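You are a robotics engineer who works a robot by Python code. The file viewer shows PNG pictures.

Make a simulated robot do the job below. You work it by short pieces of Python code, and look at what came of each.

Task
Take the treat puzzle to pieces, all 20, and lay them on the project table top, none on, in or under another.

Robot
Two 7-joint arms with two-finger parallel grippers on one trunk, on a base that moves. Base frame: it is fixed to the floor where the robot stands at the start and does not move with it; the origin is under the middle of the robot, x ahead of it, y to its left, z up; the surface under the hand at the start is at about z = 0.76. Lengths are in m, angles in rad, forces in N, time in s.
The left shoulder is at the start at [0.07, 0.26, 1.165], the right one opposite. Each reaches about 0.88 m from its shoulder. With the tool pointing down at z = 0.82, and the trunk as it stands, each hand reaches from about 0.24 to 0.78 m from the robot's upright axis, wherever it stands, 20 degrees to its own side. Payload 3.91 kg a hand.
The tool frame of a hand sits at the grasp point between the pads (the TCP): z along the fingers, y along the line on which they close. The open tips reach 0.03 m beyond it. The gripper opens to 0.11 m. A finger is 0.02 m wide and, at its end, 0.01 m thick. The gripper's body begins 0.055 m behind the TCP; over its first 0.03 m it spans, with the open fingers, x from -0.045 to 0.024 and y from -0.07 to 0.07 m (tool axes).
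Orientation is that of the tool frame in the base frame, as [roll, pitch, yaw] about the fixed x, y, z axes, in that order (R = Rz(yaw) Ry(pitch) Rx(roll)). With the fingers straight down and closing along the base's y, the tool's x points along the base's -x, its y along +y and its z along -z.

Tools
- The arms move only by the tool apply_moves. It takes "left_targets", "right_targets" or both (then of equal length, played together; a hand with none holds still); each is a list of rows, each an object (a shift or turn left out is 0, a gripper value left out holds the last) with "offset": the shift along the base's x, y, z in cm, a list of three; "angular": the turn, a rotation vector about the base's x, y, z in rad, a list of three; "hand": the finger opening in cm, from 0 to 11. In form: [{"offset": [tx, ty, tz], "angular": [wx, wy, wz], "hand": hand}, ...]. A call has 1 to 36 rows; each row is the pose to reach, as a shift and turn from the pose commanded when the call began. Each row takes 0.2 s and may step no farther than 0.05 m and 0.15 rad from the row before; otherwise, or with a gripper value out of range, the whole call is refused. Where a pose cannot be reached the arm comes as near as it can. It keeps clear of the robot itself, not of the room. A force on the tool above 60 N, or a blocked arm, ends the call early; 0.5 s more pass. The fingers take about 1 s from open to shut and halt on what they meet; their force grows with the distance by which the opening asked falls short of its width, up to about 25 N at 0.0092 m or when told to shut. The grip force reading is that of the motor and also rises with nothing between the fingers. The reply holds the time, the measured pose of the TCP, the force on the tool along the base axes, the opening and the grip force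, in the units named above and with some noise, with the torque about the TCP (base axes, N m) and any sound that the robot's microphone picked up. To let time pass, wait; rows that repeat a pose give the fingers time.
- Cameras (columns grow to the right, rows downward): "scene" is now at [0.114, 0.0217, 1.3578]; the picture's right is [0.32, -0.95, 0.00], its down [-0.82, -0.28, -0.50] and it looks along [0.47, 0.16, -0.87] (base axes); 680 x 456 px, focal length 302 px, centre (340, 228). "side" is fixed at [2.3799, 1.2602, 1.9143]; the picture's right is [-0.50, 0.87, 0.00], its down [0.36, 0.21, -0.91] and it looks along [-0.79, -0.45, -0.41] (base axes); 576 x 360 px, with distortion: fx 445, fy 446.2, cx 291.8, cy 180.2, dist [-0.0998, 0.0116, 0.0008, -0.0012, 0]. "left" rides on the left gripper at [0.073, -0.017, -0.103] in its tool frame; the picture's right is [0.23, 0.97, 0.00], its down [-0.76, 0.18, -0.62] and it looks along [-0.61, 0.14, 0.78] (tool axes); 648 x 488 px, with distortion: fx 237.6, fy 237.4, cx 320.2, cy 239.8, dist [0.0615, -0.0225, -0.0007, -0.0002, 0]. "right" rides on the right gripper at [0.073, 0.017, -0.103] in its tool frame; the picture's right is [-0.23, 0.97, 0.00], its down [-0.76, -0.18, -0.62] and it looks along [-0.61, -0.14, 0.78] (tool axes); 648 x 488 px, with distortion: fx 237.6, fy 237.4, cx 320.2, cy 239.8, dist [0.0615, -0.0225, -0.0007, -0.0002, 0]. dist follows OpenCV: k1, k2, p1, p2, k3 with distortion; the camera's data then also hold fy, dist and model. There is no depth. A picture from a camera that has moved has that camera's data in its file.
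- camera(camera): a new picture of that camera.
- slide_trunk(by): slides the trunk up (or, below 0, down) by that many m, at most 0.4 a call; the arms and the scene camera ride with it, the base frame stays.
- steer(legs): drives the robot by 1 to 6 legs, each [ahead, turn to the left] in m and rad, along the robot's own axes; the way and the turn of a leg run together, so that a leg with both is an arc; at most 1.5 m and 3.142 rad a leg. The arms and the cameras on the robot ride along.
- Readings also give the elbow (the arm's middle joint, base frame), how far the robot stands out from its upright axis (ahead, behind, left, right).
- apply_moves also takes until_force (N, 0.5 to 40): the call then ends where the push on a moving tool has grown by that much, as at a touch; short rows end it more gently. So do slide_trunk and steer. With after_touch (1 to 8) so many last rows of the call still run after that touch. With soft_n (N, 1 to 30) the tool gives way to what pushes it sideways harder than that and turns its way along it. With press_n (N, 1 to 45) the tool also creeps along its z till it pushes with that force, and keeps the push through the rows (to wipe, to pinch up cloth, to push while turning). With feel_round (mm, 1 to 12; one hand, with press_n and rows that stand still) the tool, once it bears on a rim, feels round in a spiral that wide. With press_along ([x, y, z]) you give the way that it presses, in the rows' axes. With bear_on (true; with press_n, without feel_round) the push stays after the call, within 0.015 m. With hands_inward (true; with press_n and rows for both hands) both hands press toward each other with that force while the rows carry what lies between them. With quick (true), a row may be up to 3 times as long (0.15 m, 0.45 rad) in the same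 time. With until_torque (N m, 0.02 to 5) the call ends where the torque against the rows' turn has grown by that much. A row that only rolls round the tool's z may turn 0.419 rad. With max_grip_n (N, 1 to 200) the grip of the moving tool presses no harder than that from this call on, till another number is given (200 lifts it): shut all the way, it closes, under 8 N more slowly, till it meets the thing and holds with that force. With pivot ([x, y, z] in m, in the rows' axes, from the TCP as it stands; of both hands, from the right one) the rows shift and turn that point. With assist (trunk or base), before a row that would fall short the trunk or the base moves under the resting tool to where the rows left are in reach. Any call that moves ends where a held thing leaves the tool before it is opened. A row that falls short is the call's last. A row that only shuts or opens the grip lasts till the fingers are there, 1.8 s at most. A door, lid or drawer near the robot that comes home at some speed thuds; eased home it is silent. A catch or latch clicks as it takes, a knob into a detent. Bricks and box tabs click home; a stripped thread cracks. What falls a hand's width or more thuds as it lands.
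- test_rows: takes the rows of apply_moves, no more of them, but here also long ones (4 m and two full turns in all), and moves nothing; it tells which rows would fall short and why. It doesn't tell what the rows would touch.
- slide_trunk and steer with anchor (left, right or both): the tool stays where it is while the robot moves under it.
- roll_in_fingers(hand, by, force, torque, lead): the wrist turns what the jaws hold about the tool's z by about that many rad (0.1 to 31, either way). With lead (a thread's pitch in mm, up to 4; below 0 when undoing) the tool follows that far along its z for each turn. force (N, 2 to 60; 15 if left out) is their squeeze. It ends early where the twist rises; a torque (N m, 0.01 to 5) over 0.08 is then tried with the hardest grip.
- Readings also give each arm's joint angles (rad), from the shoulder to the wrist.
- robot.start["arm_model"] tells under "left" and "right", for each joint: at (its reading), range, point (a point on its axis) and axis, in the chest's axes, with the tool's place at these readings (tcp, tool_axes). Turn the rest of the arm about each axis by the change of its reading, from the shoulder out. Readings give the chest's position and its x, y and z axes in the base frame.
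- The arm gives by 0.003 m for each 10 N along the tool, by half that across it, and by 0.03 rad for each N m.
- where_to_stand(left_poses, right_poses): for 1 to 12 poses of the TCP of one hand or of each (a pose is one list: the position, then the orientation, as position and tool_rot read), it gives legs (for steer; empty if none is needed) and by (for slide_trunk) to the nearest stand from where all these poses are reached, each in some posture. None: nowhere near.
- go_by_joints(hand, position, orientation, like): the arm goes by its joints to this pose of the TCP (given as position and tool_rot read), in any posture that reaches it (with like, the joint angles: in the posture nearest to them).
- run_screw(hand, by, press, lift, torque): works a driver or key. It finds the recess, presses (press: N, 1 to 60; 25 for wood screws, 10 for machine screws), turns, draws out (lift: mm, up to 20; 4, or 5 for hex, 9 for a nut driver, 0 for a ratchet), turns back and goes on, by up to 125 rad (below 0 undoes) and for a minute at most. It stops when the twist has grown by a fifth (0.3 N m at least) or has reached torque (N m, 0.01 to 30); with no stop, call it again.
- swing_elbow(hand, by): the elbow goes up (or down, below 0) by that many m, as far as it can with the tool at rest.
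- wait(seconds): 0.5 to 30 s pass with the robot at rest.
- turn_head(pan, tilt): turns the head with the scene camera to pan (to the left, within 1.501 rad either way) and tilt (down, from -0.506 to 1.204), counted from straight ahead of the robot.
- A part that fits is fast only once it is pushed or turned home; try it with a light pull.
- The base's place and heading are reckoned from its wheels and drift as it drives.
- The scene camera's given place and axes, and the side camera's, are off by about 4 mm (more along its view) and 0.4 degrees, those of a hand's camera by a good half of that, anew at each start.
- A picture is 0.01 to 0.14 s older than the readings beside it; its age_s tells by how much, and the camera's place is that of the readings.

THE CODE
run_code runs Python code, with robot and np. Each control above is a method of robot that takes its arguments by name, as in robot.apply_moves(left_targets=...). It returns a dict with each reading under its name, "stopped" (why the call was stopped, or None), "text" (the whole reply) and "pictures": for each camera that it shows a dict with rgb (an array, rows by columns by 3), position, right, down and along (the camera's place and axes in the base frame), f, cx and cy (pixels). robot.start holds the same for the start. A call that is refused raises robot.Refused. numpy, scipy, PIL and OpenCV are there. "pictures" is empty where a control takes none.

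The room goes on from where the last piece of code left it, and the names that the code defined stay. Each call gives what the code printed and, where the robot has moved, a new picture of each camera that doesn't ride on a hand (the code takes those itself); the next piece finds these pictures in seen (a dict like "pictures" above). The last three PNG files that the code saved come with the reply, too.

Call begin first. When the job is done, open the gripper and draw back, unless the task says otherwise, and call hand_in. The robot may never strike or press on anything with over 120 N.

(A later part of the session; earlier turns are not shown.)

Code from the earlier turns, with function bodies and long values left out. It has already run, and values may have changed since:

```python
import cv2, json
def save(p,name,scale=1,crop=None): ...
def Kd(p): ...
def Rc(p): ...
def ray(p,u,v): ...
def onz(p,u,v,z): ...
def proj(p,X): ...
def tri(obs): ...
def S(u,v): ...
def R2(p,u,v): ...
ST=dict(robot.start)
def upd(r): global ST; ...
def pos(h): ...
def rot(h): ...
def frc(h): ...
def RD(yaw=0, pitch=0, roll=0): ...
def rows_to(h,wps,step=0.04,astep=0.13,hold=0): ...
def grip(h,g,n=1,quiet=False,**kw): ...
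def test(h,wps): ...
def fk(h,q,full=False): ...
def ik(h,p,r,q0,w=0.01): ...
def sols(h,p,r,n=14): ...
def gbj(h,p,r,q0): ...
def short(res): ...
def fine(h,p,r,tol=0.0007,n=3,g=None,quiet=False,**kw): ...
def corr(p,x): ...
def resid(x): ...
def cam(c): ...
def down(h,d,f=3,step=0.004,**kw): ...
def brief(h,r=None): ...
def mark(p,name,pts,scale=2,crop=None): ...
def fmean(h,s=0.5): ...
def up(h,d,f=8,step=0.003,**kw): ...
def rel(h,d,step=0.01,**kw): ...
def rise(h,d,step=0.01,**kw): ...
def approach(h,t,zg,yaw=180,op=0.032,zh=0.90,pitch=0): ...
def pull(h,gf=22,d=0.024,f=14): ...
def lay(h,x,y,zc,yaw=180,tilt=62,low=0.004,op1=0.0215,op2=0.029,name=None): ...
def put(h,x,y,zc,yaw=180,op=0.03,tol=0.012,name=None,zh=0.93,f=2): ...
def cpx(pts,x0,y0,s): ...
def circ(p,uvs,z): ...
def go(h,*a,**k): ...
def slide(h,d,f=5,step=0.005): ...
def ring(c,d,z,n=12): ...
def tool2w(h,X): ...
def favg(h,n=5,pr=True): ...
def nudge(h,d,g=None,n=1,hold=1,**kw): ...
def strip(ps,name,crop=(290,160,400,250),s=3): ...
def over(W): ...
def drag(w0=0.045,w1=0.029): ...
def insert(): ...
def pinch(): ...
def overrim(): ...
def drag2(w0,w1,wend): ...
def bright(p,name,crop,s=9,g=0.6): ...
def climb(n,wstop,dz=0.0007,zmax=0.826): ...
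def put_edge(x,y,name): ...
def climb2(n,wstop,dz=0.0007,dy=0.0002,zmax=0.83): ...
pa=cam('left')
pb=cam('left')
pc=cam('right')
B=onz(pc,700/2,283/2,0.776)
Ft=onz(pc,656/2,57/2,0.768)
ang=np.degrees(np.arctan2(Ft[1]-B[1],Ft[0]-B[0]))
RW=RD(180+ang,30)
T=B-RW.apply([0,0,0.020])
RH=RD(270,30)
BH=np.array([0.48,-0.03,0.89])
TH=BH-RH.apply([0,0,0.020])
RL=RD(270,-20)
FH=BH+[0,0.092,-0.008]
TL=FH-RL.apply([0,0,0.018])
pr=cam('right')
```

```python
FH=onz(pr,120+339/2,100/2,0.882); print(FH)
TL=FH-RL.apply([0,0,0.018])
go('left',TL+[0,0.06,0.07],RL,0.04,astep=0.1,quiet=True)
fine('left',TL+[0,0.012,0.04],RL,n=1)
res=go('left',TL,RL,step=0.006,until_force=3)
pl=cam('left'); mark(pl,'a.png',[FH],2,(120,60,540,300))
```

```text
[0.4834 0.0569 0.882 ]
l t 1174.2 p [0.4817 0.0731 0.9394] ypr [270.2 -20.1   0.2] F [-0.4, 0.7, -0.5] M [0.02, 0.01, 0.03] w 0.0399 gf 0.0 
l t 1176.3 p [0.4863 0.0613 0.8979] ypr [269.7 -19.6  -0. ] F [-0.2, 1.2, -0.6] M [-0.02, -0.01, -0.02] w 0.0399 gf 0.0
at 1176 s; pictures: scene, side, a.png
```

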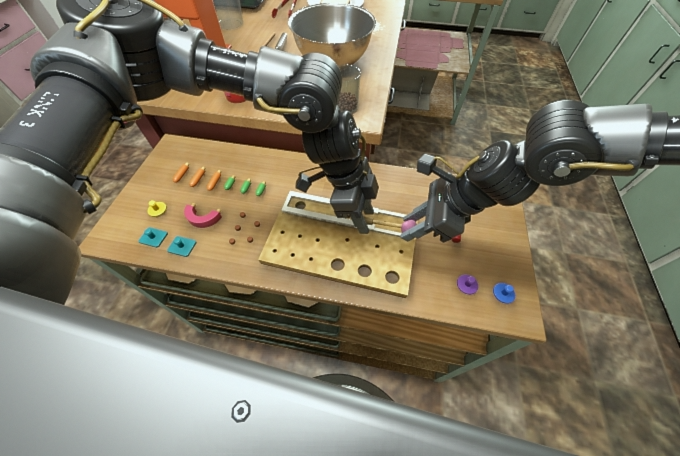

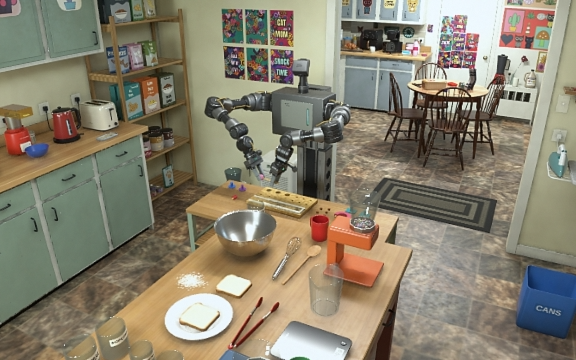

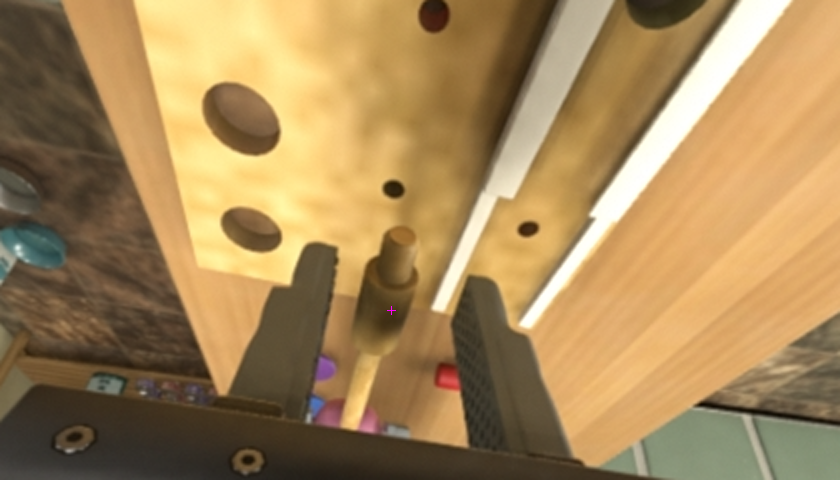

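```python
nudge('left',[-0.003,0,0],hold=2)
grip('left',0.0,n=2,max_grip_n=25); favg('left',2)
for i in range(10):
    nudge('left',[0,0.0012,0],hold=2); brief('left')
    if frc('left')[1]<-12: break
favg('left',2); brief('right')
mark(cam('right'),'a.png',[],2,(120,0,540,300))
```

```text
l t 1178.0 p [0.4813 0.0646 0.8978] ypr [269.8 -19.7  -0.5] F [-0.7, 0.0, 0.5] M [-0.01, 0.06, -0.03] w 0.0148 gf 25.3 
  avg F [-0.85  0.2  -0.05] M [ 0.03   0.065 -0.03 ] p [0.4813 0.0646 0.8978] w 0.0148 gf 24.8
l t 1179.7 p [0.4813 0.0636 0.8982] ypr [269.6 -19.8  -0.5] F [-1.7, -1.6, 0.8] M [-0.01, 0.05, -0.09] w 0.0148 gf 24.8 
l t 1180.4 p [0.481  0.0637 0.8981] ypr [269.7 -19.8  -0.5] F [-1.7, -2.3, 0.1] M [-0.04, 0.05, -0.08] w 0.0148 gf 24.5 
l t 1181.1 p [0.4817 0.0655 0.8992] ypr [269.6 -19.8  -0.5] F [-1.4, -3.8, -0.3] M [0.05, 0.05, -0.09] w 0.0148 gf 24.7 
l t 1181.8 p [0.4818 0.0659 0.899 ] ypr [269.6 -19.9  -0.5] F [-2.4, -5.3, -0.7] M [0.0, 0.03, -0.07] w 0.0148 gf 24.7 
l t 1182.5 p [0.4809 0.0672 0.8984] ypr [269.6 -19.9  -0.4] F [-0.4, -7.7, -0.4] M [0.0, 0.0, -0.05] w 0.0148 gf 24.9 
l t 1183.2 p [0.4816 0.0665 0.9003] ypr [269.7 -20.   -0.4] F [-0.8, -9.5, -0.2] M [-0.01, 0.02, 0.0] w 0.0148 gf 25.4 
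l t 1183.9 p [0.482  0.0669 0.9002] ypr [269.6 -20.   -0.5] F [-1.8, -10.1, 0.2] M [-0.02, 0.0, -0.08] w 0.0148 gf 24.3 
l t 1184.6 p [0.4816 0.0673 0.8988] ypr [269.7 -20.1  -0.4] F [-0.4, -12.2, 1.0] M [-0.05, 0.02, -0.01] w 0.0148 gf 25.5 
  avg F [ -0.65 -12.    -0.1 ] M [-0.02   0.005 -0.04 ] p [0.4816 0.0673 0.8988] w 0.0148 gf 24.8
r t 1185.6 p [ 0.4804 -0.0374  0.9077] ypr [270.5  30.5   0.3] F [0.7, 11.8, -0.4] M [0.2, 0.0, -0.05] w 0.032 gf 24.5
at 1186 s; pictures: scene, side, a.png
```

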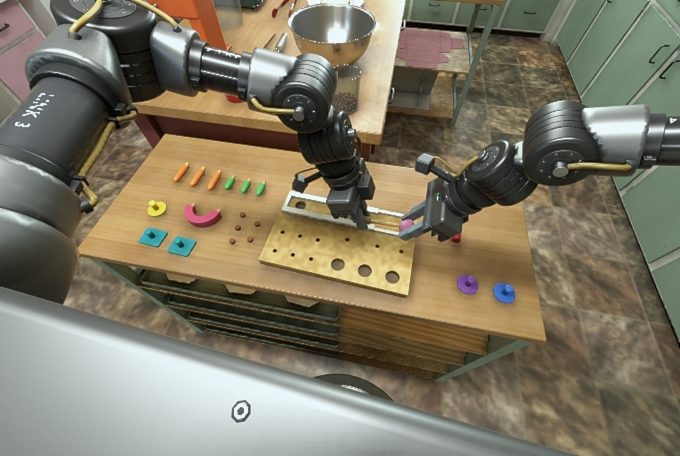

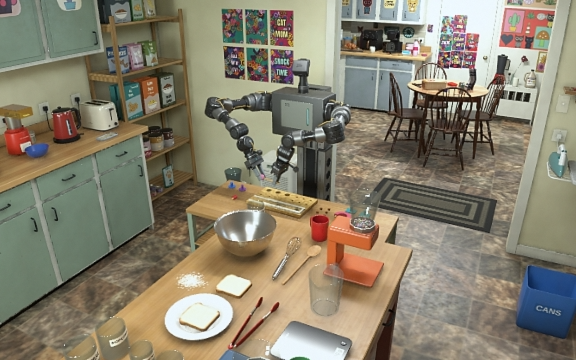

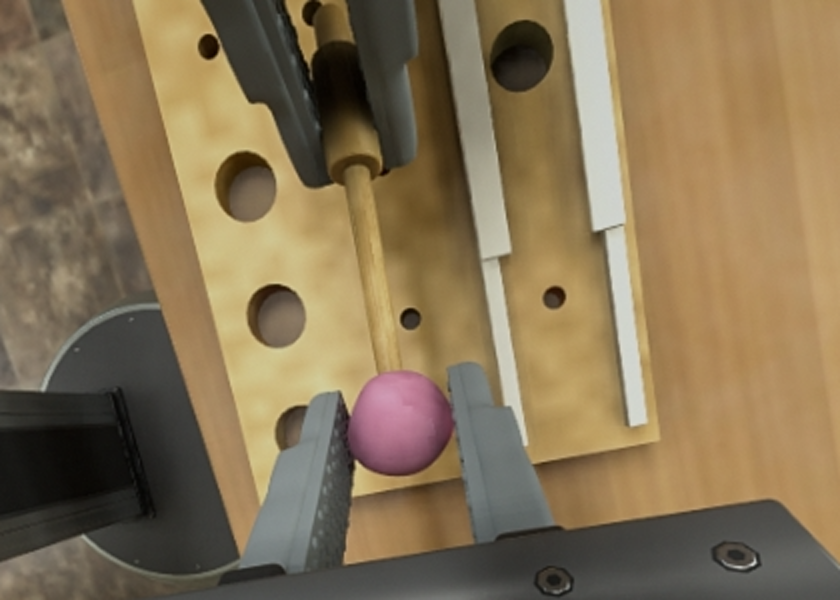

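```python
nudge('left',[0,-0.009,0],n=4,hold=2); brief('left')
grip('left',0.045,n=3,quiet=True)
nudge('left',[0,0.018,0.05],n=5)
go('left',[0.46,0.33,1.0],RD(180),0.09,astep=0.12,quiet=True)
go('right',T+[0,0,0.10],RW,step=0.025,astep=0.08,hold=1)
go('right',T+[0,0,0.018],RW,step=0.015,hold=1,quiet=True)
res=down('right',0.024,2.5,0.002); assert res['stopped']
grip('right',0.038,n=3,quiet=True); upd(robot.wait(seconds=1.0)); grip('right',0.05,n=2,quiet=True); upd(robot.wait(seconds=1.0))
rise('right',0.04,0.005); mark(cam('right'),'a.png',[],2,(120,0,540,300)); rise('right',0.10,0.03)
```

```text
l t 1186.9 p [0.4806 0.0636 0.8991] ypr [269.7 -19.9  -0.4] F [-0.4, -3.1, -0.6] M [-0.04, -0.03, -0.1] w 0.0148 gf 24.8 
r t 1197.3 p [ 0.5464 -0.2304  0.8931] ypr [182.5  30.1  -0.1] F [-0.1, 0.1, -0.1] M [-0.01, -0.05, 0.01] w 0.032 gf 24.0 
r t 1202.0 p [ 0.5467 -0.231   0.7945] ypr [182.6  30.1  -0.1] F [-1.5, -0.5, 0.6] M [0.02, 0.02, 0.01] w 0.032 gf 24.7 STOP: stopped in row 11 (right hand): the force on the tool changed by as much as was asked; the commanded pose now
at 1209 s; pictures: scene, side, a.png
```

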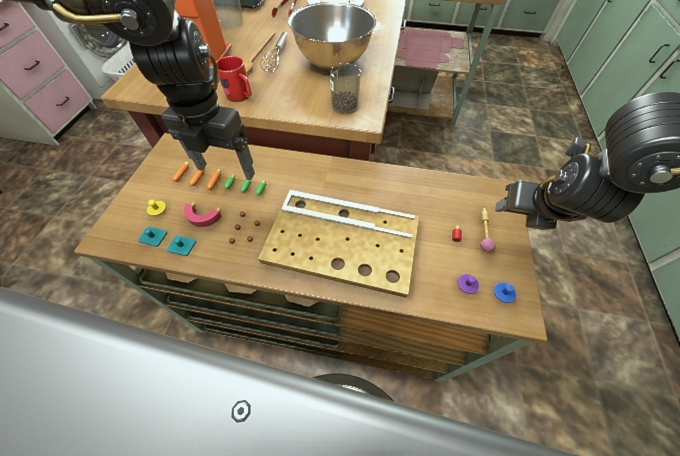

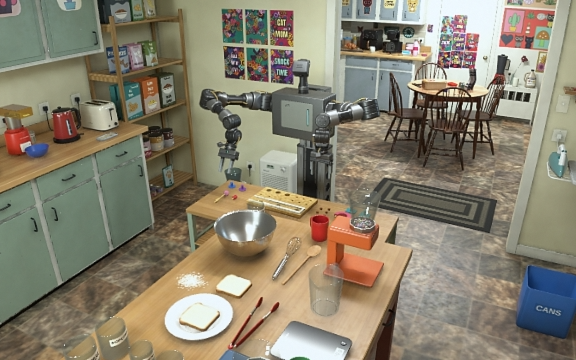

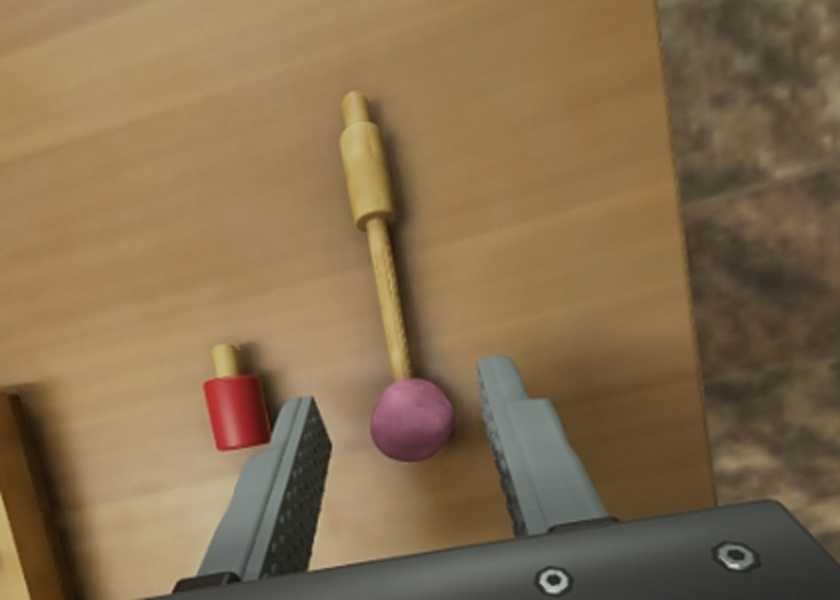

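```python
go('right',[0.46,-0.28,1.06],RD(180,10),0.11,astep=0.1,hold=2,max_grip_n=200)
go('left',[0.42,0.46,1.10],RD(180,0),0.11,hold=2)
upd(robot.wait(seconds=1.0)); s1=cam('scene')
upd(robot.wait(seconds=10.0)); s2=cam('scene')
save(s2,'a.png',2.8,(70,125,560,345))
d=np.abs(cv2.GaussianBlur(np.asarray(s1['rgb']).astype(float),(3,3),0)-cv2.GaussianBlur(np.asarray(s2['rgb']).astype(float),(3,3),0)).max(2)[125:345,70:560]
print('largest change',d.max(),'pixels over 25:',(d>25).sum())
brief('left');brief('right')
```

```text
r t 1210.9 p [ 0.4596 -0.2814  1.0589] ypr [180.    9.9   0.1] F [0.6, -0.4, -0.3] M [0.03, -0.02, 0.01] w 0.11 gf 0.1 
l t 1212.8 p [0.4197 0.4595 1.1007] ypr [180.2   0.2   0.3] F [0.5, 0.4, -0.4] M [-0.02, -0.02, 0.0] w 0.11 gf 0.0 
largest change 14.8125 pixels over 25: 0
l t 1223.8 p [0.4201 0.4594 1.1004] ypr [180.2   0.1   0.3] F [-1.2, 0.5, -0.2] M [0.01, -0.02, 0.0] w 0.11 gf 0.1 
r t 1223.8 p [ 0.4577 -0.2824  1.0594] ypr [180.1   9.9  -0.1] F [-0.2, -0.1, 0.4] M [0.02, -0.02, 0.01] w 0.11 gf 0.1
at 1224 s; pictures: scene, side, a.png
```

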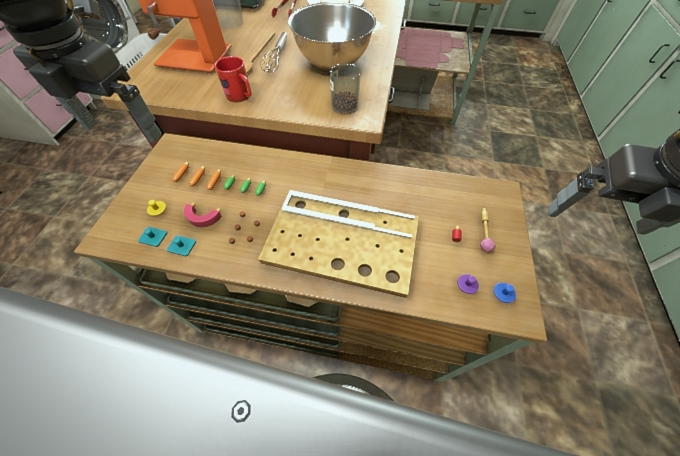

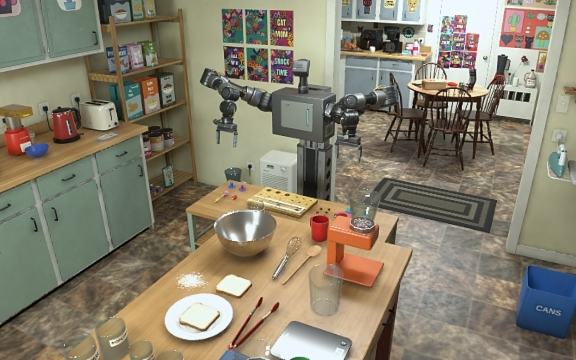

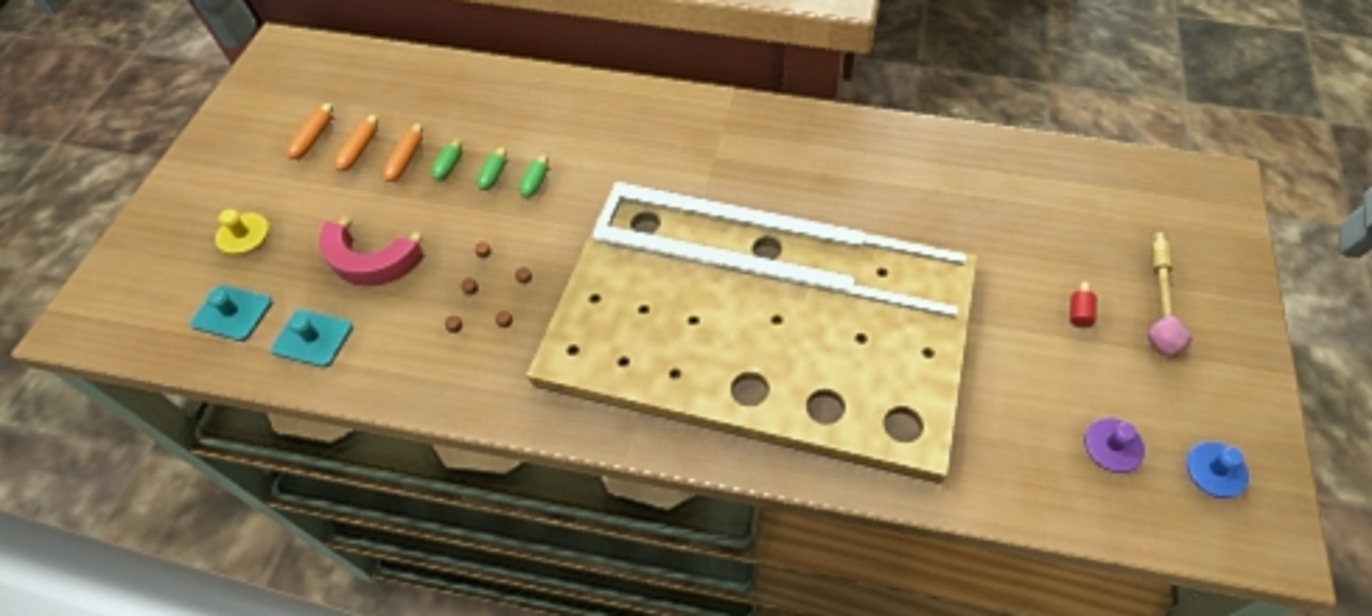

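Request:
hand_in()

```text
Handed in.
```

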